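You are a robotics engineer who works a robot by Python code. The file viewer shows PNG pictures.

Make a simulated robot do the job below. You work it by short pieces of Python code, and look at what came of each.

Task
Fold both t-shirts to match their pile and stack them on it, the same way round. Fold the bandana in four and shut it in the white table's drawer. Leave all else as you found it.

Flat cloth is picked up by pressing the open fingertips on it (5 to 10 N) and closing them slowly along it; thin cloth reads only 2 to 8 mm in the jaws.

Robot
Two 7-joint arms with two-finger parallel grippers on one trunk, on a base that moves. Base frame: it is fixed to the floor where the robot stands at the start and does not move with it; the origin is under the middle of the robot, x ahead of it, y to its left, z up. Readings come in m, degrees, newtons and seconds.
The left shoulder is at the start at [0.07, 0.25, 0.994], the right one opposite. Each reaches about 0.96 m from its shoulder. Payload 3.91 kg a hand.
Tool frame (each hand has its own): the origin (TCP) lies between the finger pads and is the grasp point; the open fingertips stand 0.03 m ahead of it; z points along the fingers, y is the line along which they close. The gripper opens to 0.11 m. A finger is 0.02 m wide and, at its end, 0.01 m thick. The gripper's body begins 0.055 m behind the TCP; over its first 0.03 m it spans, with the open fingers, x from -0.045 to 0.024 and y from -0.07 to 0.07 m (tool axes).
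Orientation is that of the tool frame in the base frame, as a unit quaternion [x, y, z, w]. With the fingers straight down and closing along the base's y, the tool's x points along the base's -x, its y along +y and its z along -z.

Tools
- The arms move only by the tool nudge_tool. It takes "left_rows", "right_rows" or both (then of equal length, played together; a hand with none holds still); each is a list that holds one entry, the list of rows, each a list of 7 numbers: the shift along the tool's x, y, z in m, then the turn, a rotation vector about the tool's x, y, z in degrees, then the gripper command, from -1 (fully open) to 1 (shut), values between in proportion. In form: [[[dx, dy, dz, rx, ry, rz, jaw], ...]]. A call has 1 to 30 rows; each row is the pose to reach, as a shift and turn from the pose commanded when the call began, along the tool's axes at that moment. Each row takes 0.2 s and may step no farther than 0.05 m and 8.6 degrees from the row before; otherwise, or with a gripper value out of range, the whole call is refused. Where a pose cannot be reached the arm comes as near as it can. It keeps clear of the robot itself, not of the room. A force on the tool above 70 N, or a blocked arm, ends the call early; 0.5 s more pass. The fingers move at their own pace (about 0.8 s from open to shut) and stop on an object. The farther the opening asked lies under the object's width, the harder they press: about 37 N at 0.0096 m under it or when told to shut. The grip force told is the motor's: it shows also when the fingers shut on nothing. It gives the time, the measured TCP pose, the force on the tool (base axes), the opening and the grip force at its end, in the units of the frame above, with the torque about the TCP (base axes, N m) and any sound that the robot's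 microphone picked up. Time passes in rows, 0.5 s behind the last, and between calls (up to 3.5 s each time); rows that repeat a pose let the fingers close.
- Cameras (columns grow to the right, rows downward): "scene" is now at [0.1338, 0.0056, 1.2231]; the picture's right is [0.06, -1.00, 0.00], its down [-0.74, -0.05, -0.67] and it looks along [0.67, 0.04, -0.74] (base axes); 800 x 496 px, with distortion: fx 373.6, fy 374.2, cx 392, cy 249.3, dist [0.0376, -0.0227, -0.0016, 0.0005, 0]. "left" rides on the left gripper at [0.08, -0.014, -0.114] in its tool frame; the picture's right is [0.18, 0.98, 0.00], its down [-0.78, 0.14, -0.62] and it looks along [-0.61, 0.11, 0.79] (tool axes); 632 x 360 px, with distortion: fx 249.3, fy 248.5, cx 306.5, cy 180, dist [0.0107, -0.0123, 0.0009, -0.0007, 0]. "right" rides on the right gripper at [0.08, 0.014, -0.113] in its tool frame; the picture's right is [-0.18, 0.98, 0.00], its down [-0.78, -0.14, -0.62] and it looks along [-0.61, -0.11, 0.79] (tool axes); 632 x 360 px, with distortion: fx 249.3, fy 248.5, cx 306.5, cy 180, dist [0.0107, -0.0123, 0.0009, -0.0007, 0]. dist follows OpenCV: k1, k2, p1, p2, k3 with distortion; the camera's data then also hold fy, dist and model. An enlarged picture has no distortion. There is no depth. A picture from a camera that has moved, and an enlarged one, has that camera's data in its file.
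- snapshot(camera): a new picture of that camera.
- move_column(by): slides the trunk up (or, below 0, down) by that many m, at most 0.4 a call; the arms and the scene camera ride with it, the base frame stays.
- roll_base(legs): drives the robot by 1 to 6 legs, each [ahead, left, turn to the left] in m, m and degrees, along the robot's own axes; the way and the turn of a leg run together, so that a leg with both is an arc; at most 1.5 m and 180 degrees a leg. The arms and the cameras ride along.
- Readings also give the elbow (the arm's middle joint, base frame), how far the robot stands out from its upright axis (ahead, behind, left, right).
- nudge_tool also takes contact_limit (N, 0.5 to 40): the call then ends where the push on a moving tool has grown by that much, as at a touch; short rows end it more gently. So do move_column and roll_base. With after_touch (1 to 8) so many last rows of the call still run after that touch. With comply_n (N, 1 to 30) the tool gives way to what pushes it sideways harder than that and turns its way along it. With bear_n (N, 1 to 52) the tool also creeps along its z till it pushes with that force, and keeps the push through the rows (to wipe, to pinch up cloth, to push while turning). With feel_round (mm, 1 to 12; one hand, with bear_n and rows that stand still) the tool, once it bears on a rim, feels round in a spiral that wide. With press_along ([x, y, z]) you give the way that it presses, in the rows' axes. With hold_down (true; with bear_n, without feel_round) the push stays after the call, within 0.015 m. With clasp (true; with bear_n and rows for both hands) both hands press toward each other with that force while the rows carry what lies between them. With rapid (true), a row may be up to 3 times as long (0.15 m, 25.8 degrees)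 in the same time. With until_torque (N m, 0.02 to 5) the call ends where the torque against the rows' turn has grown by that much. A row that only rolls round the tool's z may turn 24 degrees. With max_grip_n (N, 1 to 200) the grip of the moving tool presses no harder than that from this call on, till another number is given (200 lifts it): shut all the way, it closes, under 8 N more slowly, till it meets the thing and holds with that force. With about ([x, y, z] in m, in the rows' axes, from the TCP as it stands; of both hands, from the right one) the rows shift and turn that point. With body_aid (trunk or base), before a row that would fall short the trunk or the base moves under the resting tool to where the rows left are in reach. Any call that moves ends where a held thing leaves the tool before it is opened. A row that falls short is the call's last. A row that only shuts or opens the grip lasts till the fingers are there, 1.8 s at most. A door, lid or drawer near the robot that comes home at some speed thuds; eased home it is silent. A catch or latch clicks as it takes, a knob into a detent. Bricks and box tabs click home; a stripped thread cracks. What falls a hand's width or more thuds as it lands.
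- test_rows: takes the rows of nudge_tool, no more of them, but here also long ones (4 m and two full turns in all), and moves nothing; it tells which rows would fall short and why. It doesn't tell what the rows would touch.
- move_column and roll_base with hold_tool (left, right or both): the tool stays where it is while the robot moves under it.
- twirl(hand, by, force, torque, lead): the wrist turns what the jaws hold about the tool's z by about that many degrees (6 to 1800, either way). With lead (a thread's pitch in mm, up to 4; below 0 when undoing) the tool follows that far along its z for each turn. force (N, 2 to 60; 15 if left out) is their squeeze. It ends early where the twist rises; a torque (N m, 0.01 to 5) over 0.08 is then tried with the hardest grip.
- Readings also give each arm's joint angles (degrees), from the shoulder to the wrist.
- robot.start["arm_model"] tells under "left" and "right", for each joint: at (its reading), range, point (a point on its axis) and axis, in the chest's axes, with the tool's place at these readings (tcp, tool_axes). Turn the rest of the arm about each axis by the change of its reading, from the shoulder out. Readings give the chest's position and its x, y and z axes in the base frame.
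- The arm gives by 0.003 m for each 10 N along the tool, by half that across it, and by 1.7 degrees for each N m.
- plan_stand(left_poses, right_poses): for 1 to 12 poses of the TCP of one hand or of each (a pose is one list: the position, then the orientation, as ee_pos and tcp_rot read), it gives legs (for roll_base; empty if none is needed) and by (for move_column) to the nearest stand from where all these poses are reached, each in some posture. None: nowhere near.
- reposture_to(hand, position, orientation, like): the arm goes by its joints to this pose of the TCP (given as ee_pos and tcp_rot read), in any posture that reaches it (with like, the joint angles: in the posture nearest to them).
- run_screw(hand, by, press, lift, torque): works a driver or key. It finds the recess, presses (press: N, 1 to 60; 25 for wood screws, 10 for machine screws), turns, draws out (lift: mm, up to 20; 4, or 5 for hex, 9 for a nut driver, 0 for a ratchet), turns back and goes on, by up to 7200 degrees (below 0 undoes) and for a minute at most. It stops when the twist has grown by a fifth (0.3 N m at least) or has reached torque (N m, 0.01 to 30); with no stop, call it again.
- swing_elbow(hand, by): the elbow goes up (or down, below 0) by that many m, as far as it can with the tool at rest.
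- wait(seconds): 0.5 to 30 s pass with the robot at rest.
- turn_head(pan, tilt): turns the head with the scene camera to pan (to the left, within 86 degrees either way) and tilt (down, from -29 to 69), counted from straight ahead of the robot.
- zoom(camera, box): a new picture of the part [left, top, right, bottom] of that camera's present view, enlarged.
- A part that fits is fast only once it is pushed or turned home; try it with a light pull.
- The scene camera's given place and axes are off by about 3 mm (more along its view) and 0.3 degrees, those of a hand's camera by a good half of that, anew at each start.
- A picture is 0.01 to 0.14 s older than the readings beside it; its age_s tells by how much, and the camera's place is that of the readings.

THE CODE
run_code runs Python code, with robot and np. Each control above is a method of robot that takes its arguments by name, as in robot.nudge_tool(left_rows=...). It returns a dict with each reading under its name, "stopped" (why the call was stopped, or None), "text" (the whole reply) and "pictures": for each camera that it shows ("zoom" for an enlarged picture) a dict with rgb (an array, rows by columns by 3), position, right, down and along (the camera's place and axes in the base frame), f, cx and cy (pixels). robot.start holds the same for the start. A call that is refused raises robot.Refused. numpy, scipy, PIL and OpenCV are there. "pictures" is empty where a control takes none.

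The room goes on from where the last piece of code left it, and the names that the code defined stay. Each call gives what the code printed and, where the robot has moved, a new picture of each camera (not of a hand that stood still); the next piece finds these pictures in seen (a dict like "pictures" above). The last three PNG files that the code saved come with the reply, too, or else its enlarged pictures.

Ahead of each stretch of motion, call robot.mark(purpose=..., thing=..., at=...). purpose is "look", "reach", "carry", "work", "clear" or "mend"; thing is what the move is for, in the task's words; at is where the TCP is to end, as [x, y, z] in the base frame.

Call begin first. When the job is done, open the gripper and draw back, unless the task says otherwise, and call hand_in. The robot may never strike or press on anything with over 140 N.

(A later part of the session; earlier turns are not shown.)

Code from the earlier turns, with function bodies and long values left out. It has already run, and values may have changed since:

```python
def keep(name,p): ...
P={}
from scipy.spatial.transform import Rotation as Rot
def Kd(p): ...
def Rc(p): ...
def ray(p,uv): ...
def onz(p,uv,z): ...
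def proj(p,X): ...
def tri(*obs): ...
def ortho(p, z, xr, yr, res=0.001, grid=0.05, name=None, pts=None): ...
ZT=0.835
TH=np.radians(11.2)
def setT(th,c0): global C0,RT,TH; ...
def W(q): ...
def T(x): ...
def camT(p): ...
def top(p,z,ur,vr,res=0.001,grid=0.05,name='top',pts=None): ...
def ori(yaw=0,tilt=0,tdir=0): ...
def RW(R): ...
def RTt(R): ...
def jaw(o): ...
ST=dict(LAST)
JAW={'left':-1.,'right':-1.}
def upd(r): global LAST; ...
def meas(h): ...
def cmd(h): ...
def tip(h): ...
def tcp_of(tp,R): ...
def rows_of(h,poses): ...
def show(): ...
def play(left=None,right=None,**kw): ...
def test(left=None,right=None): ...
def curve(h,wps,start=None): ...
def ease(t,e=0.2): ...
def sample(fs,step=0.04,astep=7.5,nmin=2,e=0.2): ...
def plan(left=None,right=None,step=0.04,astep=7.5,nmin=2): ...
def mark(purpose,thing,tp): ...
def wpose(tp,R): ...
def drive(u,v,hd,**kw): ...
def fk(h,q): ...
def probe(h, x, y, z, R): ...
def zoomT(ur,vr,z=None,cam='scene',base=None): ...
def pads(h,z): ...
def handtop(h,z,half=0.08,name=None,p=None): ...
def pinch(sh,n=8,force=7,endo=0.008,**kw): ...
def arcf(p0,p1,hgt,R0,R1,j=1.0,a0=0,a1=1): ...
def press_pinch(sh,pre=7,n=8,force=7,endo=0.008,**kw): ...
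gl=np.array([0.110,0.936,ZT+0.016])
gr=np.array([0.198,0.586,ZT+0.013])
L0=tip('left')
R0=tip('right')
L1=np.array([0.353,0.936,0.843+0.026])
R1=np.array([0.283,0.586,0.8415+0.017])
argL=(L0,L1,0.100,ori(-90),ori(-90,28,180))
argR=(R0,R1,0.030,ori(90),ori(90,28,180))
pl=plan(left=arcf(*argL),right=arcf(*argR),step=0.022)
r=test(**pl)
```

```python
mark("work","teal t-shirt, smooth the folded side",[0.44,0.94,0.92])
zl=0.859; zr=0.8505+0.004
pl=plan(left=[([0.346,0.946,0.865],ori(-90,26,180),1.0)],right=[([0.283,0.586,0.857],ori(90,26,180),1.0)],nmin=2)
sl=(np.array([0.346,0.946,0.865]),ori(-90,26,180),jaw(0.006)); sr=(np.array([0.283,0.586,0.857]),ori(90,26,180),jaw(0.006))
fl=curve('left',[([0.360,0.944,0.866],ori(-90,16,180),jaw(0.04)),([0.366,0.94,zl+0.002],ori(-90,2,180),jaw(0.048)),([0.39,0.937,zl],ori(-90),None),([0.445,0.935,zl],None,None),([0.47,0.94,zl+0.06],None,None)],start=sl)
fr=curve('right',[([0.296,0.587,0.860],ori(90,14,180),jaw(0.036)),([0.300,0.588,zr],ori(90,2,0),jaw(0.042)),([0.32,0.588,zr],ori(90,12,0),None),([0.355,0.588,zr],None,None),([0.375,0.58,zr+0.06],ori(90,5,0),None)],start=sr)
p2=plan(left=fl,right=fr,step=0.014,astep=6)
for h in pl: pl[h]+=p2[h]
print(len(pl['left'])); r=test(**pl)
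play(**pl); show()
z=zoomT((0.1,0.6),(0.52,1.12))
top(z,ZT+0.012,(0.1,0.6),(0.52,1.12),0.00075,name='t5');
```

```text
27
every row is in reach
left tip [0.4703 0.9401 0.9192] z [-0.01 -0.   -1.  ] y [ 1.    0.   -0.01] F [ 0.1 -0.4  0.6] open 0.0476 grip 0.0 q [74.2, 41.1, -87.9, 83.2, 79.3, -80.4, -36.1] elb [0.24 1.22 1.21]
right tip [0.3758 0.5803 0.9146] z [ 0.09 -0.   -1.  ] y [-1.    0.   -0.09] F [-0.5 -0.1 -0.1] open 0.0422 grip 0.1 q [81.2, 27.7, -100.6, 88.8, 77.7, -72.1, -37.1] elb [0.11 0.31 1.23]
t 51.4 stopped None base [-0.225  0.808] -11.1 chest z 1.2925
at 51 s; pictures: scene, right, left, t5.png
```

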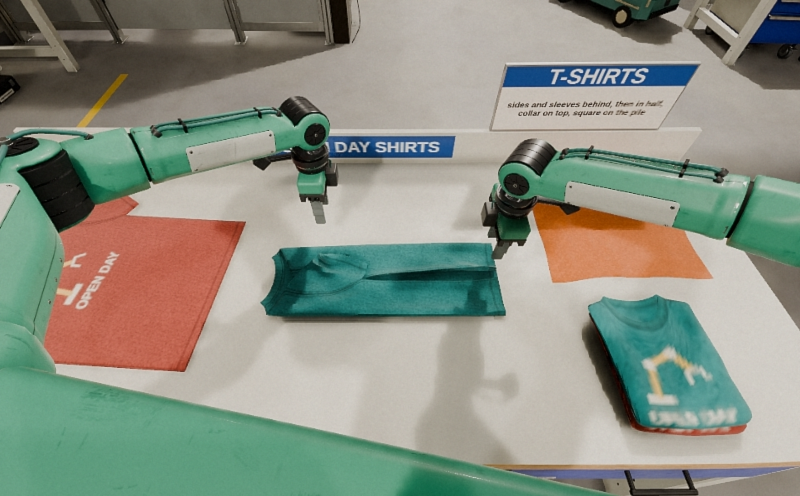

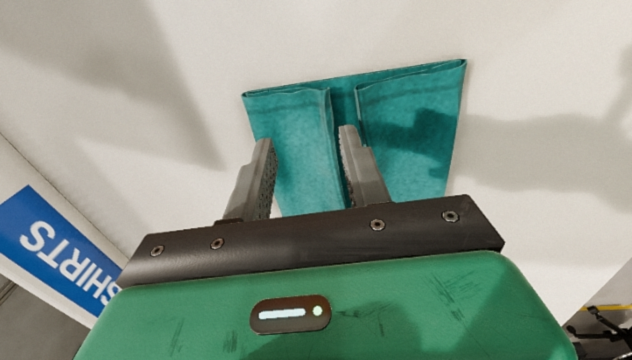

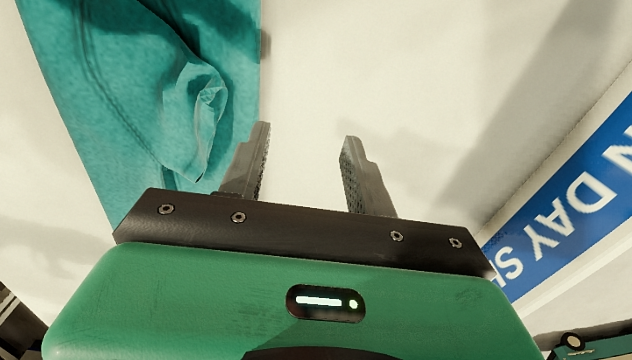

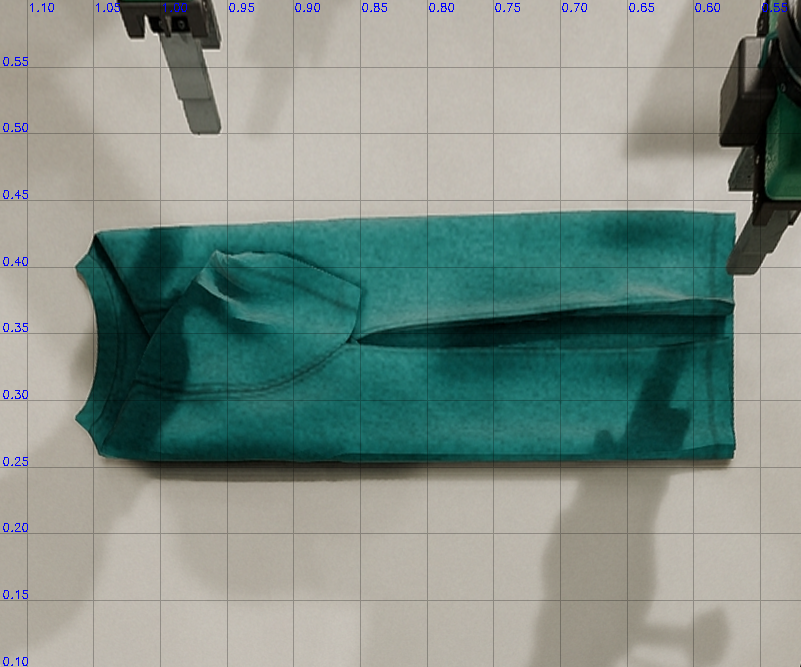

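```python
P['strip1']=z
gl=np.array([0.407,1.012,ZT+0.022]); gr=np.array([0.277,1.010,ZT+0.022])
OL=ori(-180,8,180); OR=ori(0,8,0)
pl=plan(left=[(gl+[0.02,-0.01,0.055],ori(-170,8,180),jaw(0.042)),(gl+[0,0,0.012],OL,None)],right=[([0.29,0.85,0.93],ori(30,6,0),jaw(0.042)),(gr+[-0.005,-0.01,0.05],ori(3,8,0),None),(gr+[0,0,0.012],OR,None)],step=0.04)
print(len(pl['left'])); r=test(**pl)
```

```text
18
right hand would fall short: row 17, 18 (row 17: the arm would meet the robot's body; short by 0.014 m and 1.0 degrees; the last pose is in reach with the trunk moved by -0.05 m; with body_aid the robot looks for a place from which the rows are in reach)
at 51 s; pictures: scene
```

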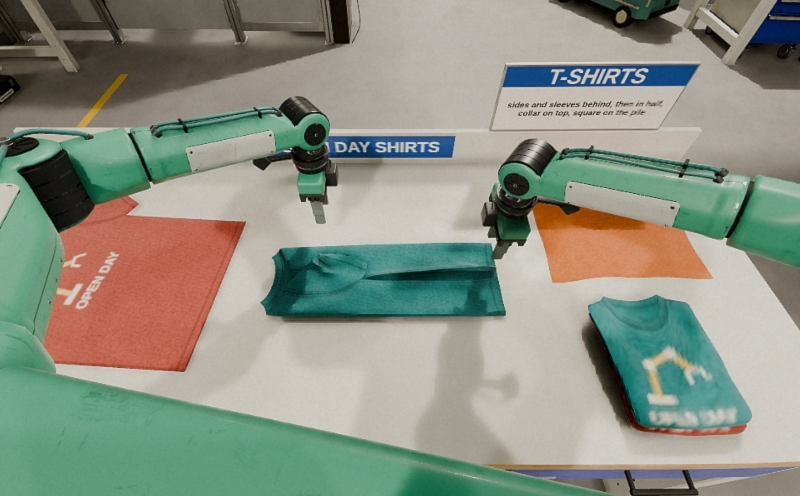

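```python
mark("reach","teal t-shirt, shoulder corners",gl)
upd(robot.move_column(by=-0.07,hold_tool='both')); show()
pl=plan(left=[(gl+[0.02,-0.01,0.055],ori(-170,8,180),jaw(0.042)),(gl+[0,0,0.012],OL,None)],right=[([0.29,0.85,0.93],ori(30,6,0),jaw(0.042)),(gr+[-0.005,-0.01,0.05],ori(3,8,0),None),(gr+[0,0,0.012],OR,None)],step=0.04)
pt={h:pl[h]+[(pl[h][-1][0]-[0,0,0.028],)+pl[h][-1][1:]] for h in pl}
r=test(**pt)
if 'every row' in r['text']:
    play(**pl); show()
    handtop('left',ZT+0.016);handtop('right',ZT+0.016)
```

```text
left tip [0.4702 0.9405 0.9194] z [-0.01 -0.   -1.  ] y [ 1.    0.   -0.01] F [-0.  -0.1  0.3] open 0.0476 grip 0.1 q [80.5, 42.7, -87.2, 86.5, 83.4, -85.9, -35.0] elb [0.24 1.23 1.17]
right tip [0.3754 0.5799 0.9151] z [ 0.09 -0.   -1.  ] y [-1.    0.   -0.09] F [-0.4 -0.1 -0.3] open 0.0422 grip 0.1 q [86.8, 29.2, -97.9, 92.2, 82.3, -77.5, -36.8] elb [0.11 0.3  1.2 ]
t 53.2 stopped None base [-0.225  0.808] -11.1 chest z 1.221
every row is in reach
left tip [0.4071 1.0115 0.8681] z [-0.14 -0.   -0.99] y [ 0. -1.  0.] F [ 0.1  0.1 -0.1] open 0.0415 grip 0.0 q [74.6, 52.3, -88.2, 93.2, 86.1, -84.8, -128.0] elb [0.2  1.29 1.16]
right tip [0.2753 1.0108 0.8684] z [ 0.13 -0.   -0.99] y [-0.  1. -0.] F [-0.8 -0.  -0.5] open 0.0422 grip 0.0 q [75.3, -22.5, -96.8, 69.1, 69.8, -83.3, 82.6] elb [0.17 0.65 1.13]
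t 57.2 stopped None base [-0.225  0.808] -11.1 chest z 1.2242
at 57 s; pictures: scene, right, left, hleft.png, hright.png
```

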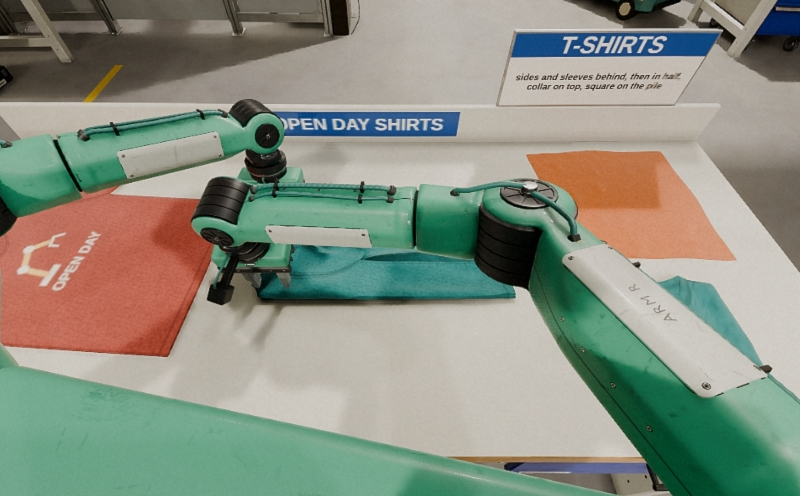

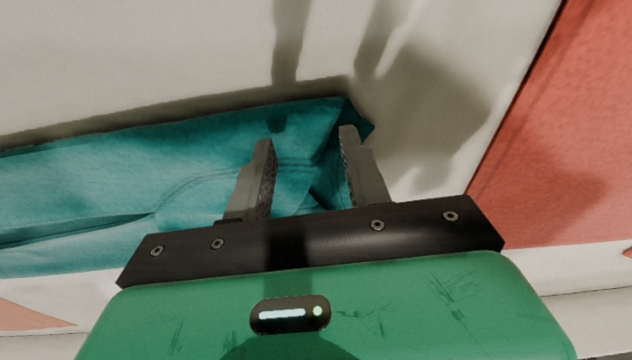

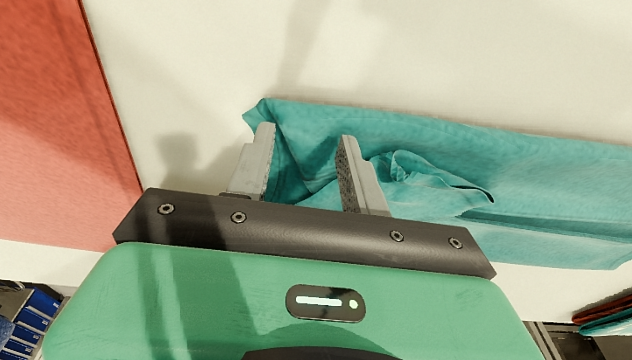

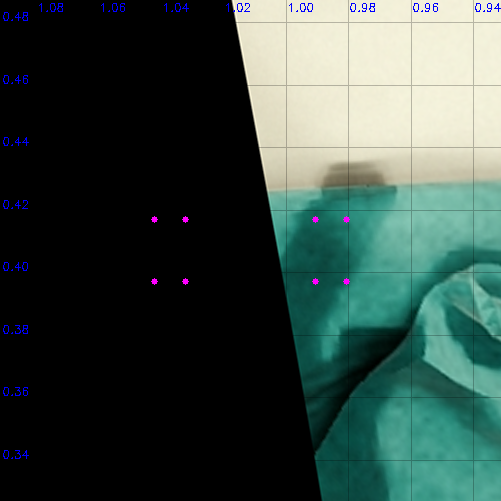

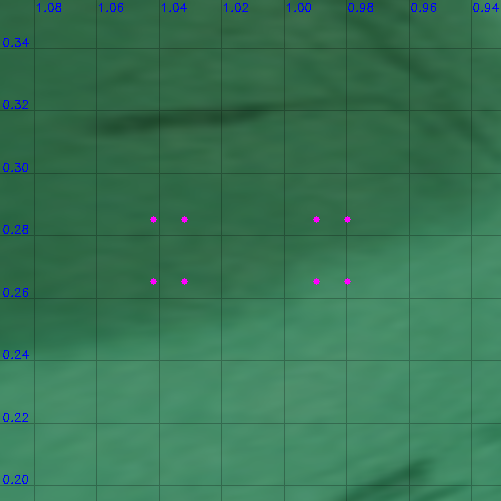

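```python
def snap(c): return robot.snapshot(camera=c)['pictures'][c]
def handtop(h,z,half=0.08,name=None,p=None):
    t=tip(h); return top(p or snap(h),z,(t[0]-half,t[0]+half),(t[1]-half,t[1]+half),res=half/250,grid=0.02,name=name or 'h'+h,pts=pads(h,z))
handtop('left',ZT+0.016);handtop('right',ZT+0.016);
```

```text
at 57 s; pictures: hleft.png, hright.png
```

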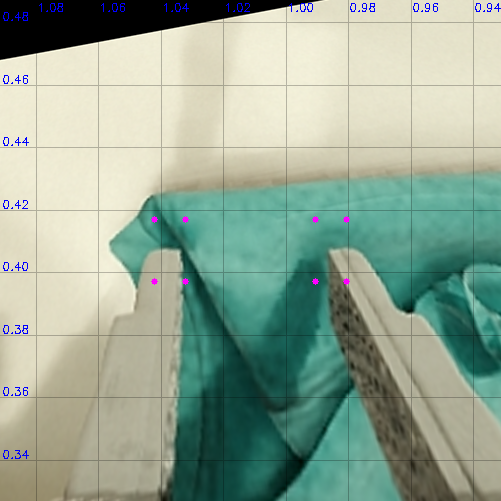

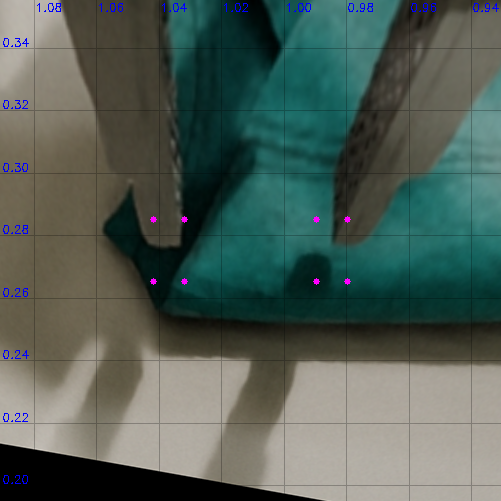

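```python
gl=np.array([0.409,1.006,ZT+0.02]); gr=np.array([0.274,1.003,ZT+0.02])
mark("reach","teal t-shirt, shoulder corners",gl)
play(**plan(left=[(gl,OL,None)],right=[(gr,OR,None)],nmin=2))
press_pinch({'left':(0,-0.9),'right':(0,-0.9)},pre=8); show()
for h in('left','right'): robot.zoom(camera=h,box=[200,70,420,210])
```

```text
left tip [0.408  0.9923 0.8474] z [-0.13  0.   -0.99] y [ 0.   -1.   -0.01] F [-0.6  1.5  7.2] open 0.0044 grip 24.1 q [74.0, 49.3, -90.0, 91.4, 85.0, -82.9, -126.6] elb [0.21 1.27 1.15]
right tip [0.2757 0.9882 0.8442] z [ 0.14  0.01 -0.99] y [0.   1.   0.01] F [0.3 0.9 6.7] open 0.0037 grip 37.4 q [74.2, -19.0, -99.0, 72.5, 68.4, -80.6, 83.9] elb [0.17 0.62 1.12]
t 62.7 stopped None base [-0.225  0.808] -11.1 chest z 1.2233
at 63 s; pictures: scene, right, left, 083_zoom.png, 084_zoom.png
```

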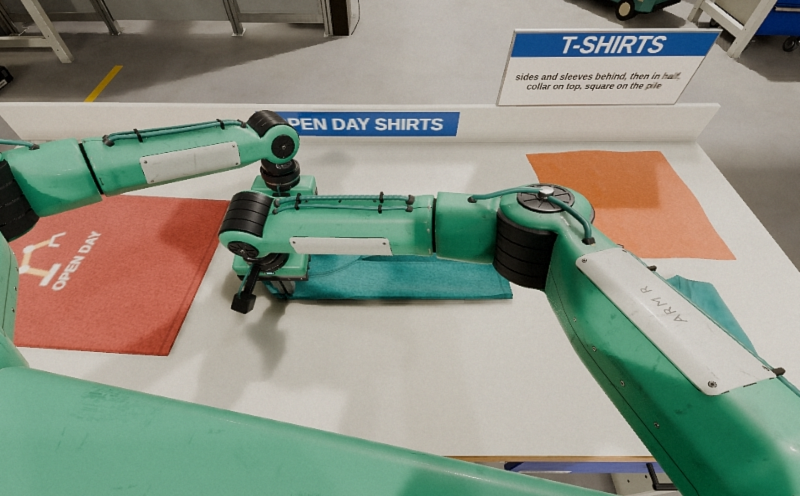

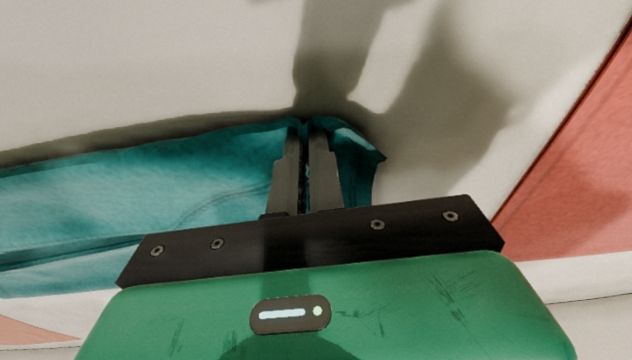

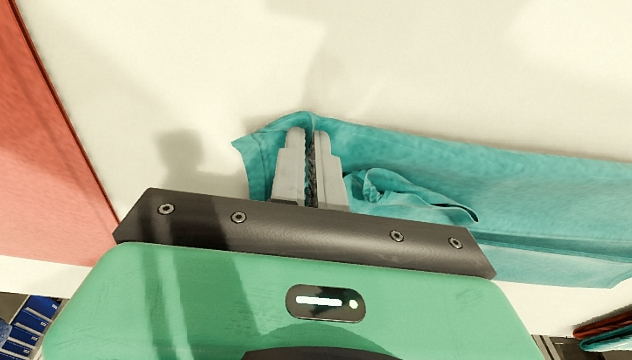

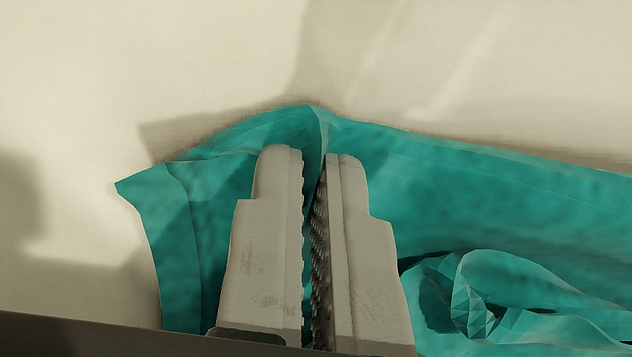

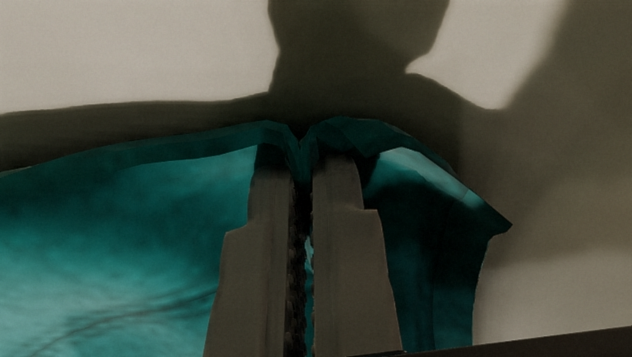

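```python
def lean(R,t,tdir):
    a=np.radians(tdir); return Rot.from_rotvec(np.array([np.sin(a),-np.cos(a),0])*np.radians(t))*R
L0=tip('left');R0=tip('right')
mark("work","teal t-shirt, fold in half",[0.408,0.626,0.875])
pl=plan(left=[(L0+[0,-0.012,0.04],None,None),(L0+[0,-0.055,0.10],lean(OL,6,90),None),([0.408,0.885,0.97],lean(OL,12,90),None)],
        right=[(R0+[0,-0.012,0.04],None,None),(R0+[0,-0.055,0.10],lean(OR,6,90),None),([0.275,0.882,0.968],lean(OR,12,90),None)],step=0.022)
r=test(**pl)
if 'every row' in r['text']:
    play(**pl); show()
```

```text
every row is in reach
left tip [0.4077 0.8844 0.9695] z [-0.14  0.2  -0.97] y [-0.   -0.98 -0.2 ] F [-0.3 -0.  -0.1] open 0.0041 grip 23.7 q [85.7, 33.4, -89.2, 88.7, 89.2, -102.2, -112.5] elb [0.27 1.17 1.2 ]
right tip [0.2759 0.8823 0.9672] z [ 0.13  0.2  -0.97] y [-0.    0.98  0.21] F [-0.2  0.4 -0.3] open 0.0037 grip 37.3 q [80.6, 2.7, -86.7, 98.4, 74.3, -81.7, 84.8] elb [0.18 0.47 1.16]
t 65.5 stopped None base [-0.225  0.808] -11.1 chest z 1.2233
at 66 s; pictures: scene, right, left
```

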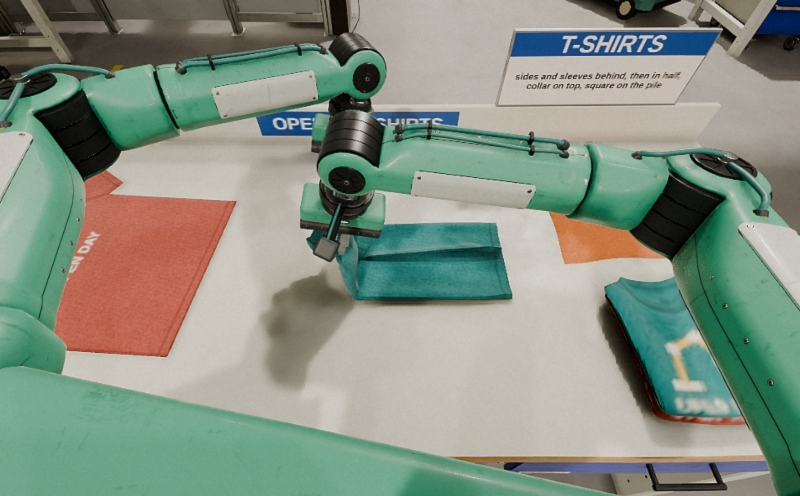

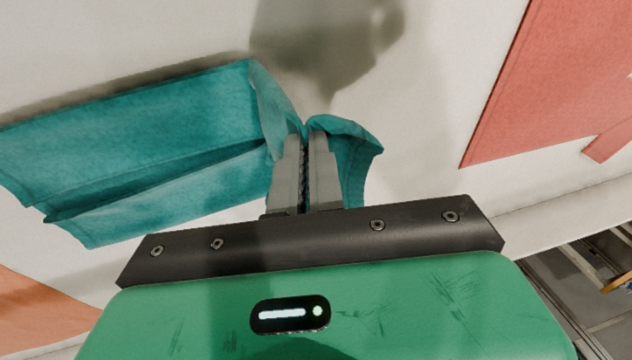

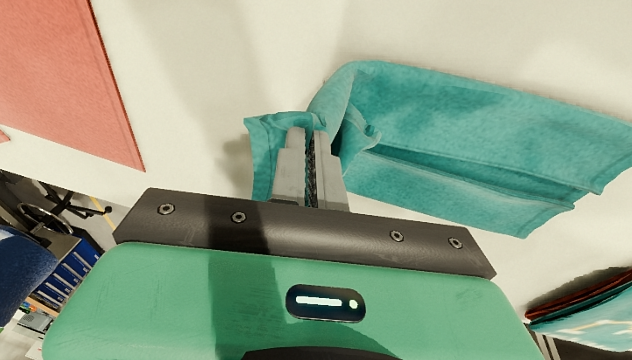

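```python
for tl in(35,28):
    pl=plan(left=[([0.408,0.66+0.17,0.93],lean(OL,tl*0.75,90),None),([0.408,0.627+0.17,0.872],lean(OL,tl,90),None)],
        right=[([0.275,0.657+0.17,0.928],lean(OR,tl*0.75,90),None),([0.275,0.624+0.17,0.870],lean(OR,tl,90),None)],step=0.022)
    r=test(**pl)
z=zoomT((0.1,0.6),(0.52,1.12))
top(z,ZT+0.012,(0.1,0.6),(0.52,1.12),0.00075,name='t5');
```

```text
every row is in reach
every row is in reach
at 66 s; pictures: scene, t5.png
```

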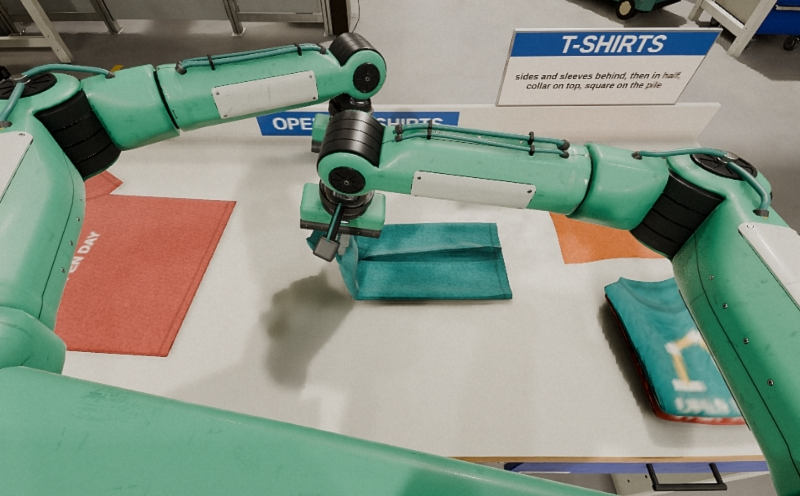

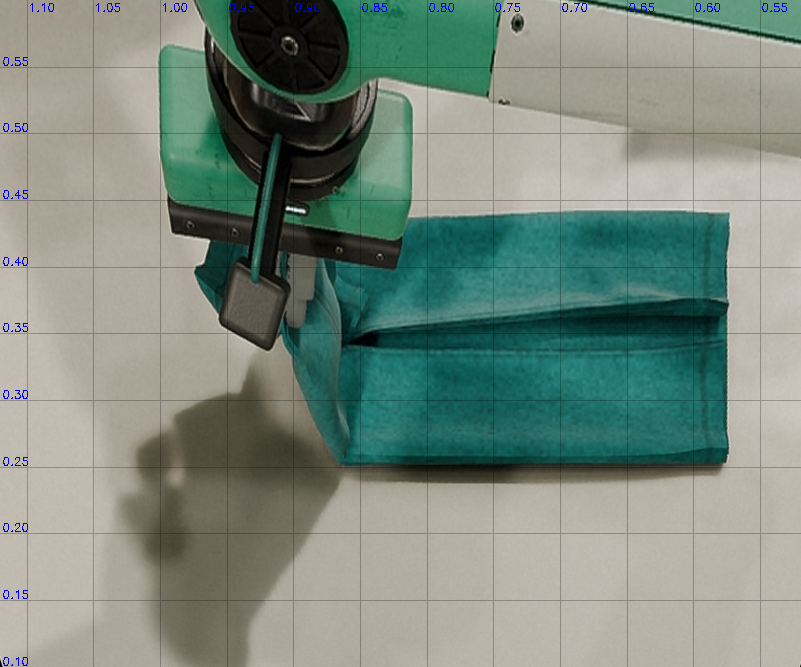

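```python
def baseT():
    b=ST['robot x, y, heading']; q=T([b[0],b[1],0]); return q[0],q[1],b[2]-np.degrees(TH)
bu,bv,bh=baseT()
mark("work","teal t-shirt, fold in half",[0.408,0.725,0.97])
drive(bu,bv-0.16,bh); show()
```

```text
left tip [0.409  0.7265 0.9698] z [-0.14  0.2  -0.97] y [-0.   -0.98 -0.2 ] F [-0.1  0.2  0.3] open 0.0041 grip 23.8 q [85.7, 33.4, -89.2, 88.6, 89.2, -102.3, -112.6] elb [0.27 1.01 1.2 ]
right tip [0.2764 0.7233 0.967 ] z [ 0.13  0.2  -0.97] y [-0.    0.98  0.2 ] F [-0.5  0.2 -0.3] open 0.0037 grip 36.0 q [80.6, 2.7, -86.7, 98.5, 74.3, -81.7, 84.9] elb [0.18 0.31 1.16]
t 67.8 stopped None base [-0.226  0.647] -11.1 chest z 1.2234
at 68 s; pictures: scene, right, left
```

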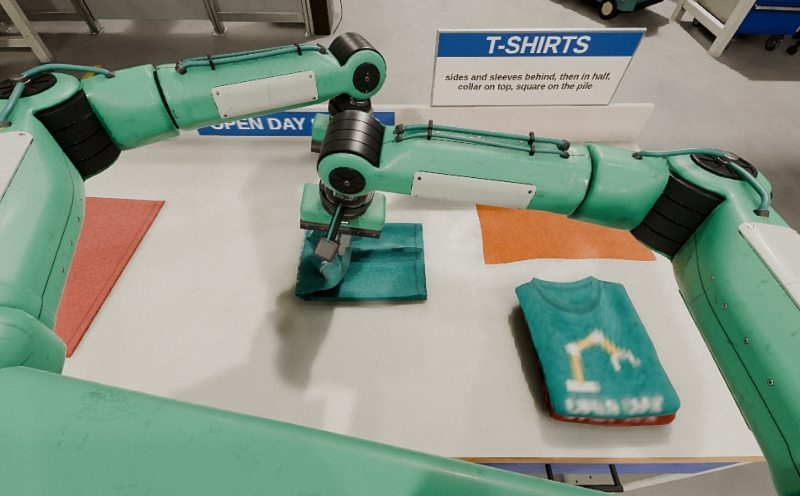

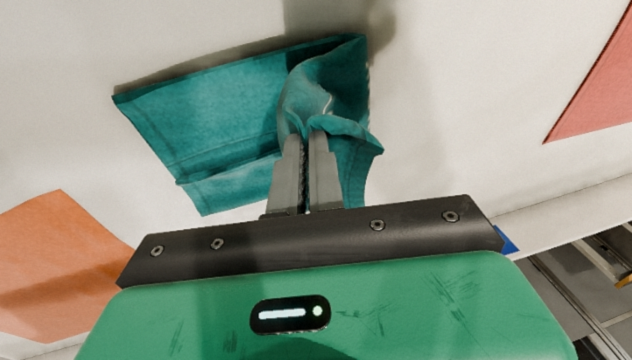

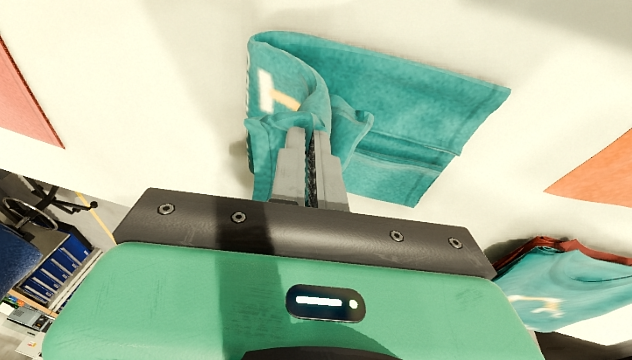

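```python
tl=40
mark("work","teal t-shirt, fold in half",[0.409,0.627,0.872])
pl=plan(left=[([0.409,0.665,0.935],lean(OL,tl*0.7,90),None),([0.409,0.627,0.872],lean(OL,tl,90),None)],
        right=[([0.275,0.662,0.933],lean(OR,tl*0.7,90),None),([0.275,0.624,0.870],lean(OR,tl,90),None)],step=0.018)
r=test(**pl)
if 'every row' in r['text']:
    play(**pl); show()
    z=zoomT((0.15,0.55),(0.48,0.92))
    top(z,ZT+0.015,(0.15,0.55),(0.48,0.92),0.0006,name='t5');
```

```text
every row is in reach
left tip [0.4087 0.6265 0.8722] z [-0.14  0.64 -0.76] y [-0.   -0.76 -0.65] F [-0.3 -0.1  0. ] open 0.0041 grip 22.9 q [86.6, 0.7, -116.9, 57.7, 94.1, -105.6, -110.2] elb [0.28 0.79 1.19]
right tip [0.275  0.624  0.8697] z [ 0.13  0.64 -0.76] y [0.   0.77 0.64] F [-0.9  1.1  0.7] open 0.0037 grip 36.9 q [59.8, 28.7, -82.4, 106.9, 73.1, -51.1, 64.4] elb [0.07 0.16 1.05]
t 71.4 stopped None base [-0.225  0.647] -11.1 chest z 1.2241
at 72 s; pictures: scene, right, left, t5.png
```

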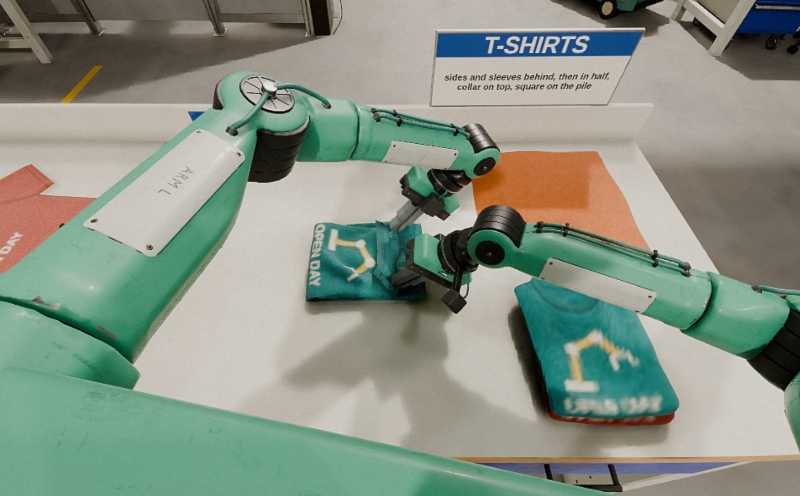

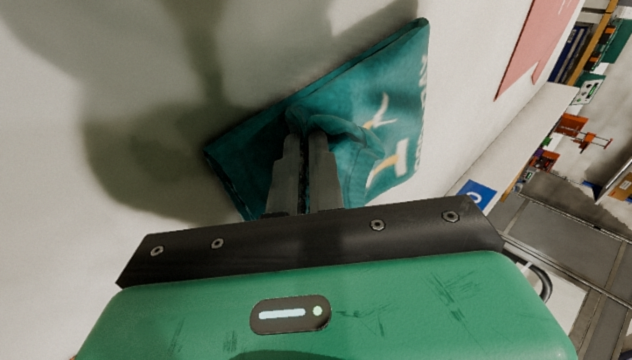

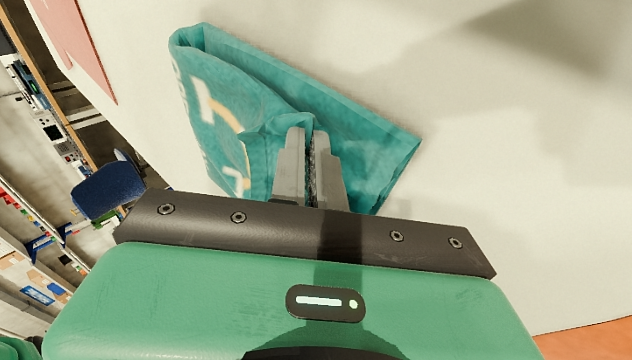

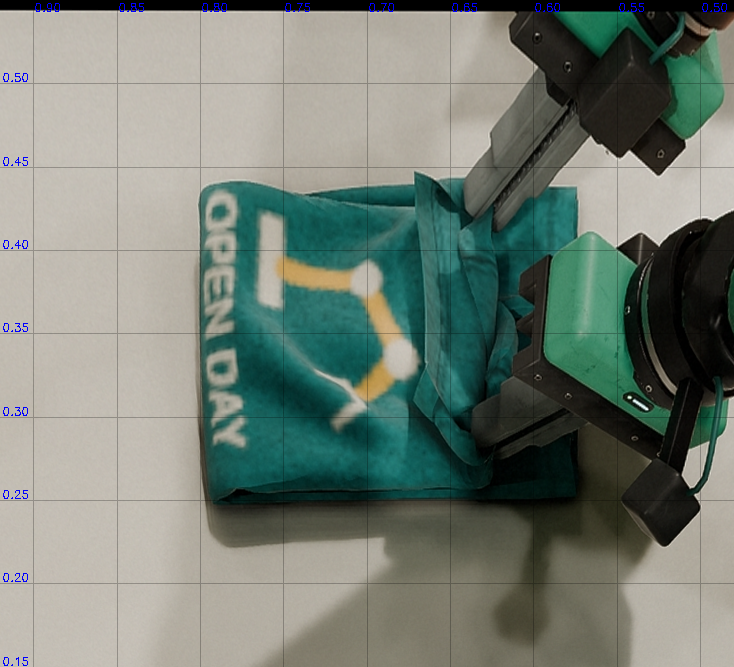

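```python
mark("clear","teal t-shirt",[0.409,0.575,0.885])
JAW['left']=JAW['right']=jaw(0.006)
pl=plan(left=[([0.409,0.614,0.874],lean(OL,34,90),jaw(0.03)),([0.409,0.575,0.878],lean(OL,26,90),jaw(0.034))],
        right=[([0.275,0.611,0.872],lean(OR,34,90),jaw(0.03)),([0.275,0.572,0.876],lean(OR,26,90),jaw(0.034))],step=0.009)
print(len(pl['left'])); play(**pl); show()
z=zoomT((0.15,0.55),(0.48,0.92))
top(z,ZT+0.015,(0.15,0.55),(0.48,0.92),0.0006,name='t5');
```

```text
9
left tip [0.4096 0.5753 0.8775] z [-0.14  0.43 -0.89] y [ 0.   -0.9  -0.44] F [0. 0. 0.] open 0.033 grip 0.1 q [86.7, 2.2, -109.7, 59.5, 95.2, -97.9, -110.2] elb [0.28 0.8  1.19]
right tip [0.2746 0.571  0.8763] z [ 0.14  0.44 -0.89] y [0.   0.9  0.44] F [-1.1  0.6  0. ] open 0.0337 grip 0.1 q [66.8, 30.7, -85.8, 110.0, 70.7, -62.2, 68.9] elb [0.08 0.14 1.08]
t 73.8 stopped None base [-0.225  0.647] -11.1 chest z 1.2233
at 74 s; pictures: scene, right, left, t5.png
```

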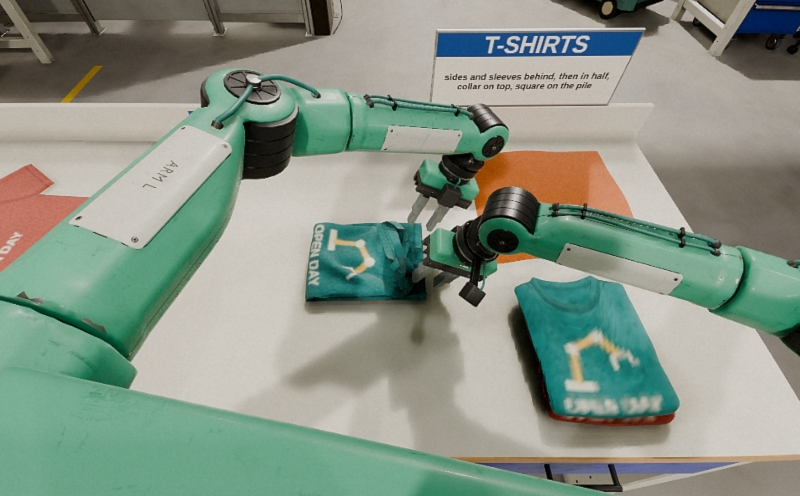

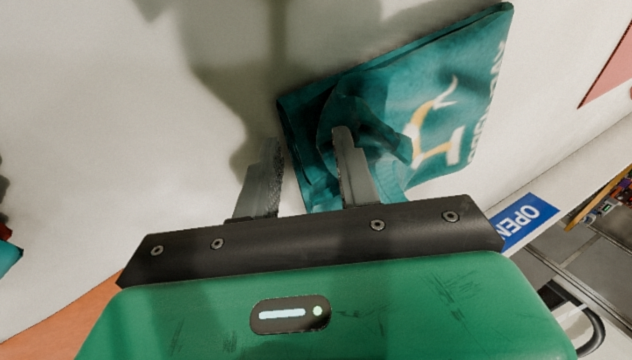

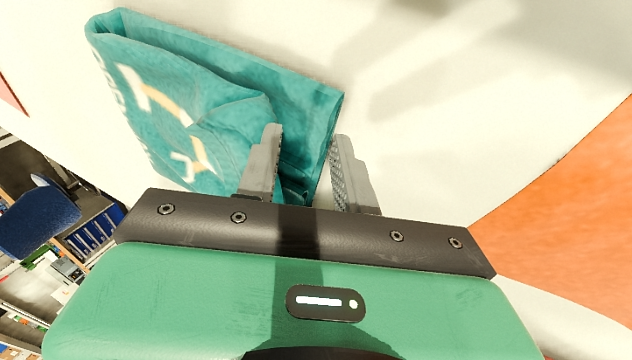

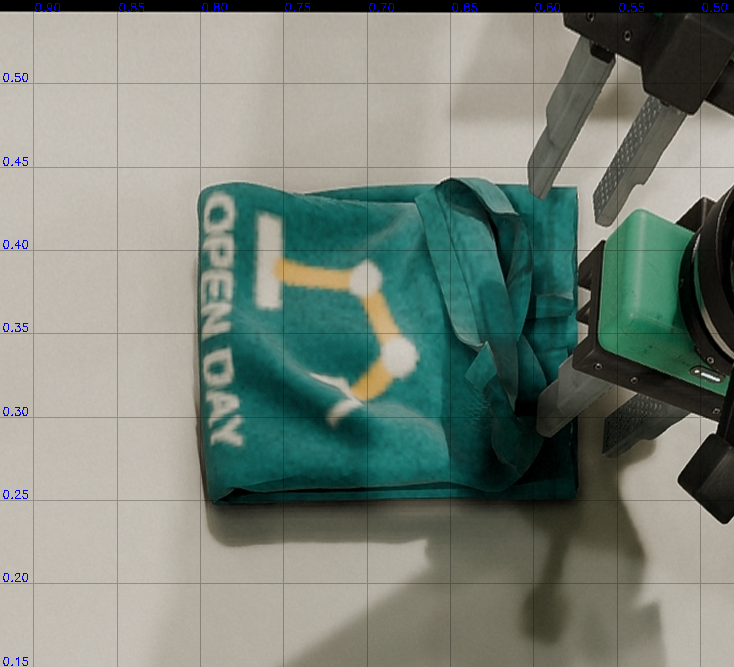

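```python
zl_=robot.zoom(camera='left',box=[70,0,360,220])['pictures']['zoom']
zr_=robot.zoom(camera='right',box=[260,0,530,220])['pictures']['zoom']
zs_=robot.zoom(camera='scene',box=[295,205,445,315])['pictures']['zoom']
```

```text
at 74 s; pictures: 105_zoom.png, 106_zoom.png, 107_zoom.png
```

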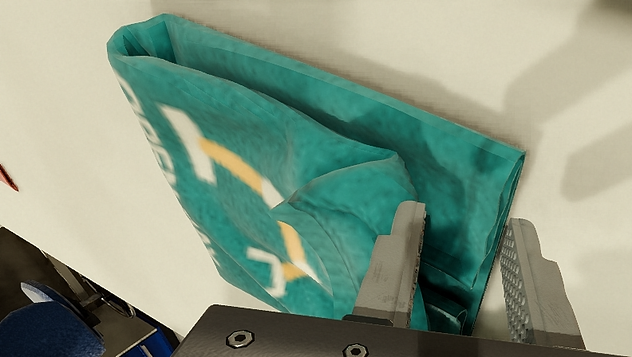

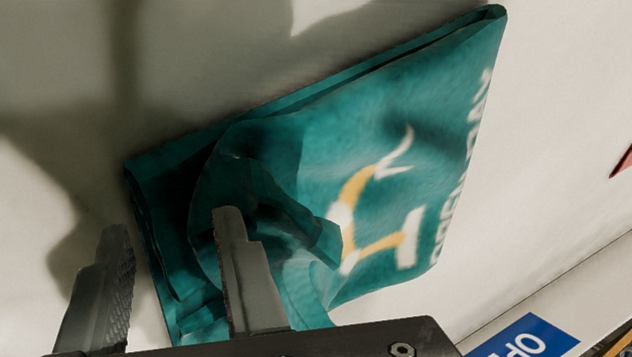

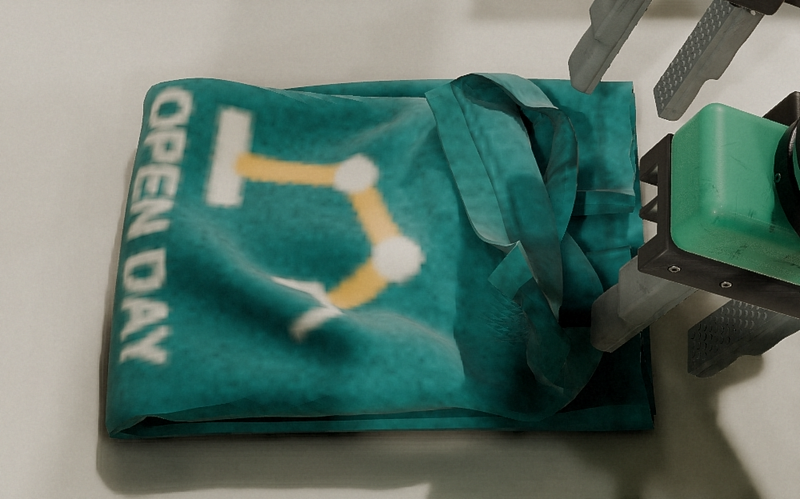

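```python
for n,o in [('far collar pt',[(zl_,(272,210)),(zs_,(425,93))]),('near collar pt',[(zr_,(340,226)),(zs_,(489,279))]),('joint1',[(zr_,(342,215)),(zs_,(398,259))]),('base c',[(zr_,(410,238)),(zs_,(229,158)),(zl_,(186,142))]),('hem far',[(zl_,(525,152)),(zs_,(632,82))]),('hem near',[(zr_,(125,163)),(zs_,(652,425))]),('claw',[(zr_,(409,127)),(zs_,(296,335))])]:
    X,e=tri(*o); print(n,T(X).round(4),e)
```

```text
far collar pt [0.3889 0.6661 0.8951] [0.0027, 0.0027]
near collar pt [0.2921 0.6402 0.8972] [0.0004, 0.0004]
joint1 [0.3256 0.6793 0.8627] [0.0005, 0.0005]
base c [0.3788 0.7533 0.8655] [0.0049, 0.0021, 0.0035]
hem far [0.438  0.5708 0.8482] [0.0032, 0.0032]
hem near [0.2626 0.5727 0.8307] [0.0014, 0.0014]
claw [0.2885 0.7197 0.8617] [0.0002, 0.0002]
at 74 s; pictures: none, as the robot has not moved
```

```python
OL2=ori(-180,14,180); OR2=ori(0,14,0)
mark("work","teal t-shirt, brush the collar flat",[0.398,0.54,0.90])
js=jaw(0.012)
pl=plan(left=[([0.402,0.59,0.918],lean(OL2,16,90),jaw(0.02)),([0.398,0.66,0.925],lean(OL2,5,90),js),([0.398,0.705,0.90],OL2,None),([0.398,0.695,0.873],None,None)],
        right=[([0.282,0.587,0.916],lean(OR2,16,90),jaw(0.02)),([0.286,0.657,0.923],lean(OR2,5,90),js),([0.286,0.70,0.898],OR2,None),([0.286,0.69,0.870],None,None)],step=0.03)
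sl=(np.array([0.398,0.695,0.873]),OL2,js); sr=(np.array([0.286,0.69,0.870]),OR2,js)
p2=plan(left=curve('left',[([0.399,0.62,0.872],lean(OL2,5,90),None),([0.402,0.555,0.869],lean(OL2,12,90),None),([0.402,0.535,0.90],None,None)],start=sl),
        right=curve('right',[([0.285,0.617,0.869],lean(OR2,5,90),None),([0.282,0.552,0.866],lean(OR2,12,90),None),([0.282,0.532,0.897],None,None)],start=sr),step=0.016)
for h in pl: pl[h]+=p2[h]
print(len(pl['left'])); r=test(**pl)
if 'every row' in r['text']:
    play(**pl); show()
    z=zoomT((0.15,0.55),(0.48,0.92))
    top(z,0.86,(0.15,0.55),(0.48,0.92),0.0006,name='t5');
```

```text
27
every row is in reach
left tip [0.4018 0.5345 0.8998] z [-0.24  0.2  -0.95] y [ 0.   -0.98 -0.21] F [ 0.1 -0.   0. ] open 0.0119 grip 0.0 q [86.6, 4.4, -103.1, 59.5, 101.7, -93.1, -112.8] elb [0.29 0.81 1.2 ]
right tip [0.2815 0.5322 0.8963] z [ 0.24  0.2  -0.95] y [-0.    0.98  0.21] F [-1.   0.2 -0.4] open 0.0122 grip 0.1 q [74.7, 30.3, -91.1, 113.9, 63.7, -71.9, 76.3] elb [0.1  0.14 1.13]
t 79.6 stopped None base [-0.225  0.647] -11.1 chest z 1.2238
at 80 s; pictures: scene, right, left, t5.png
```

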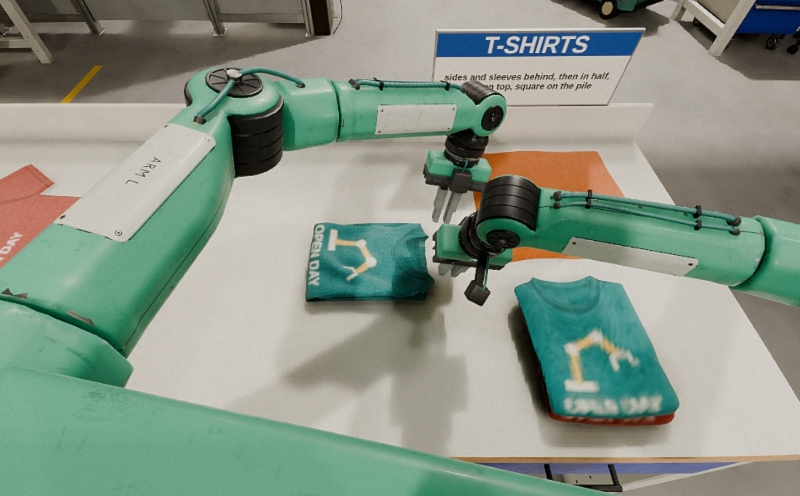

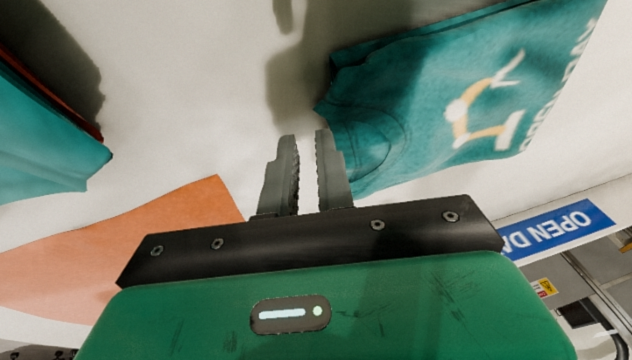

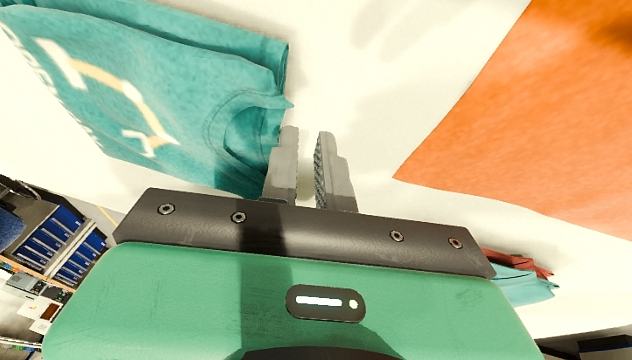

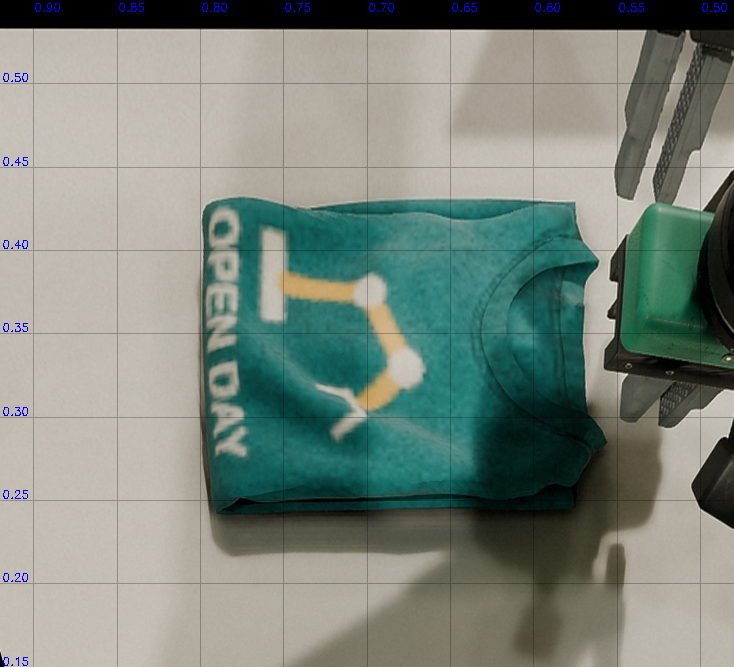

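```python
P['bundle1']=z
bu,bv,bh=baseT()
mark("reach","folded teal t-shirt, corners of the fold",[0.412,0.78,0.86])
drive(bu-0.01,bv,0); show()
GL=lean(ori(-180,6,180),20,-90); GR=lean(ori(0,6,0),20,-90)
gl=np.array([0.412,0.783,0.868]); gr=np.array([0.272,0.781,0.865])
pl=plan(left=[(gl+[0,-0.01,0.045],lean(ori(-180,7,180),15,-90),jaw(0.052)),(gl,GL,None)],right=[(gr+[0,-0.01,0.045],lean(ori(0,7,0),15,-90),jaw(0.052)),(gr,GR,None)],step=0.03)
pt={h:pl[h]+[(pl[h][-1][0]-[0,0,0.022],)+pl[h][-1][1:]] for h in pl}
r=test(**pt)
if 'every row' in r['text']:
    play(**pl); show()
    handtop('left',0.85);handtop('right',0.85)
```

```text
left tip [0.4024 0.6531 0.8996] z [-0.27  0.15 -0.95] y [ 0.19 -0.96 -0.21] F [-0.2 -0.4  0.4] open 0.0119 grip 0.0 q [86.6, 4.4, -103.1, 59.5, 101.7, -93.1, -112.8] elb [0.24 0.91 1.2 ]
right tip [0.2851 0.6286 0.8962] z [ 0.2   0.25 -0.95] y [-0.19  0.96  0.21] F [-0.6 -0.2 -0.4] open 0.0122 grip 0.1 q [74.8, 30.3, -91.2, 113.8, 63.6, -71.9, 76.3] elb [0.18 0.21 1.13]
t 80.8 stopped None base [-0.233  0.648] -0.4 chest z 1.2239
every row is in reach
left tip [0.4111 0.784  0.8677] z [-0.11 -0.34 -0.93] y [ 0.   -0.94  0.34] F [-0.1 -0.4 -0.2] open 0.0513 grip 0.0 q [78.6, 35.1, -94.0, 80.8, 101.6, -68.4, -139.5] elb [0.17 1.11 1.16]
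right tip [0.2723 0.7815 0.8642] z [ 0.1  -0.34 -0.93] y [ 0.    0.94 -0.34] F [ 0.3 -0.2 -0.3] open 0.052 grip 0.1 q [77.6, -11.1, -99.3, 75.5, 72.9, -100.2, 87.3] elb [0.21 0.49 1.14]
t 84.3 stopped None base [-0.233  0.648] -0.4 chest z 1.224
at 84 s; pictures: scene, right, left, hleft.png, hright.png
```

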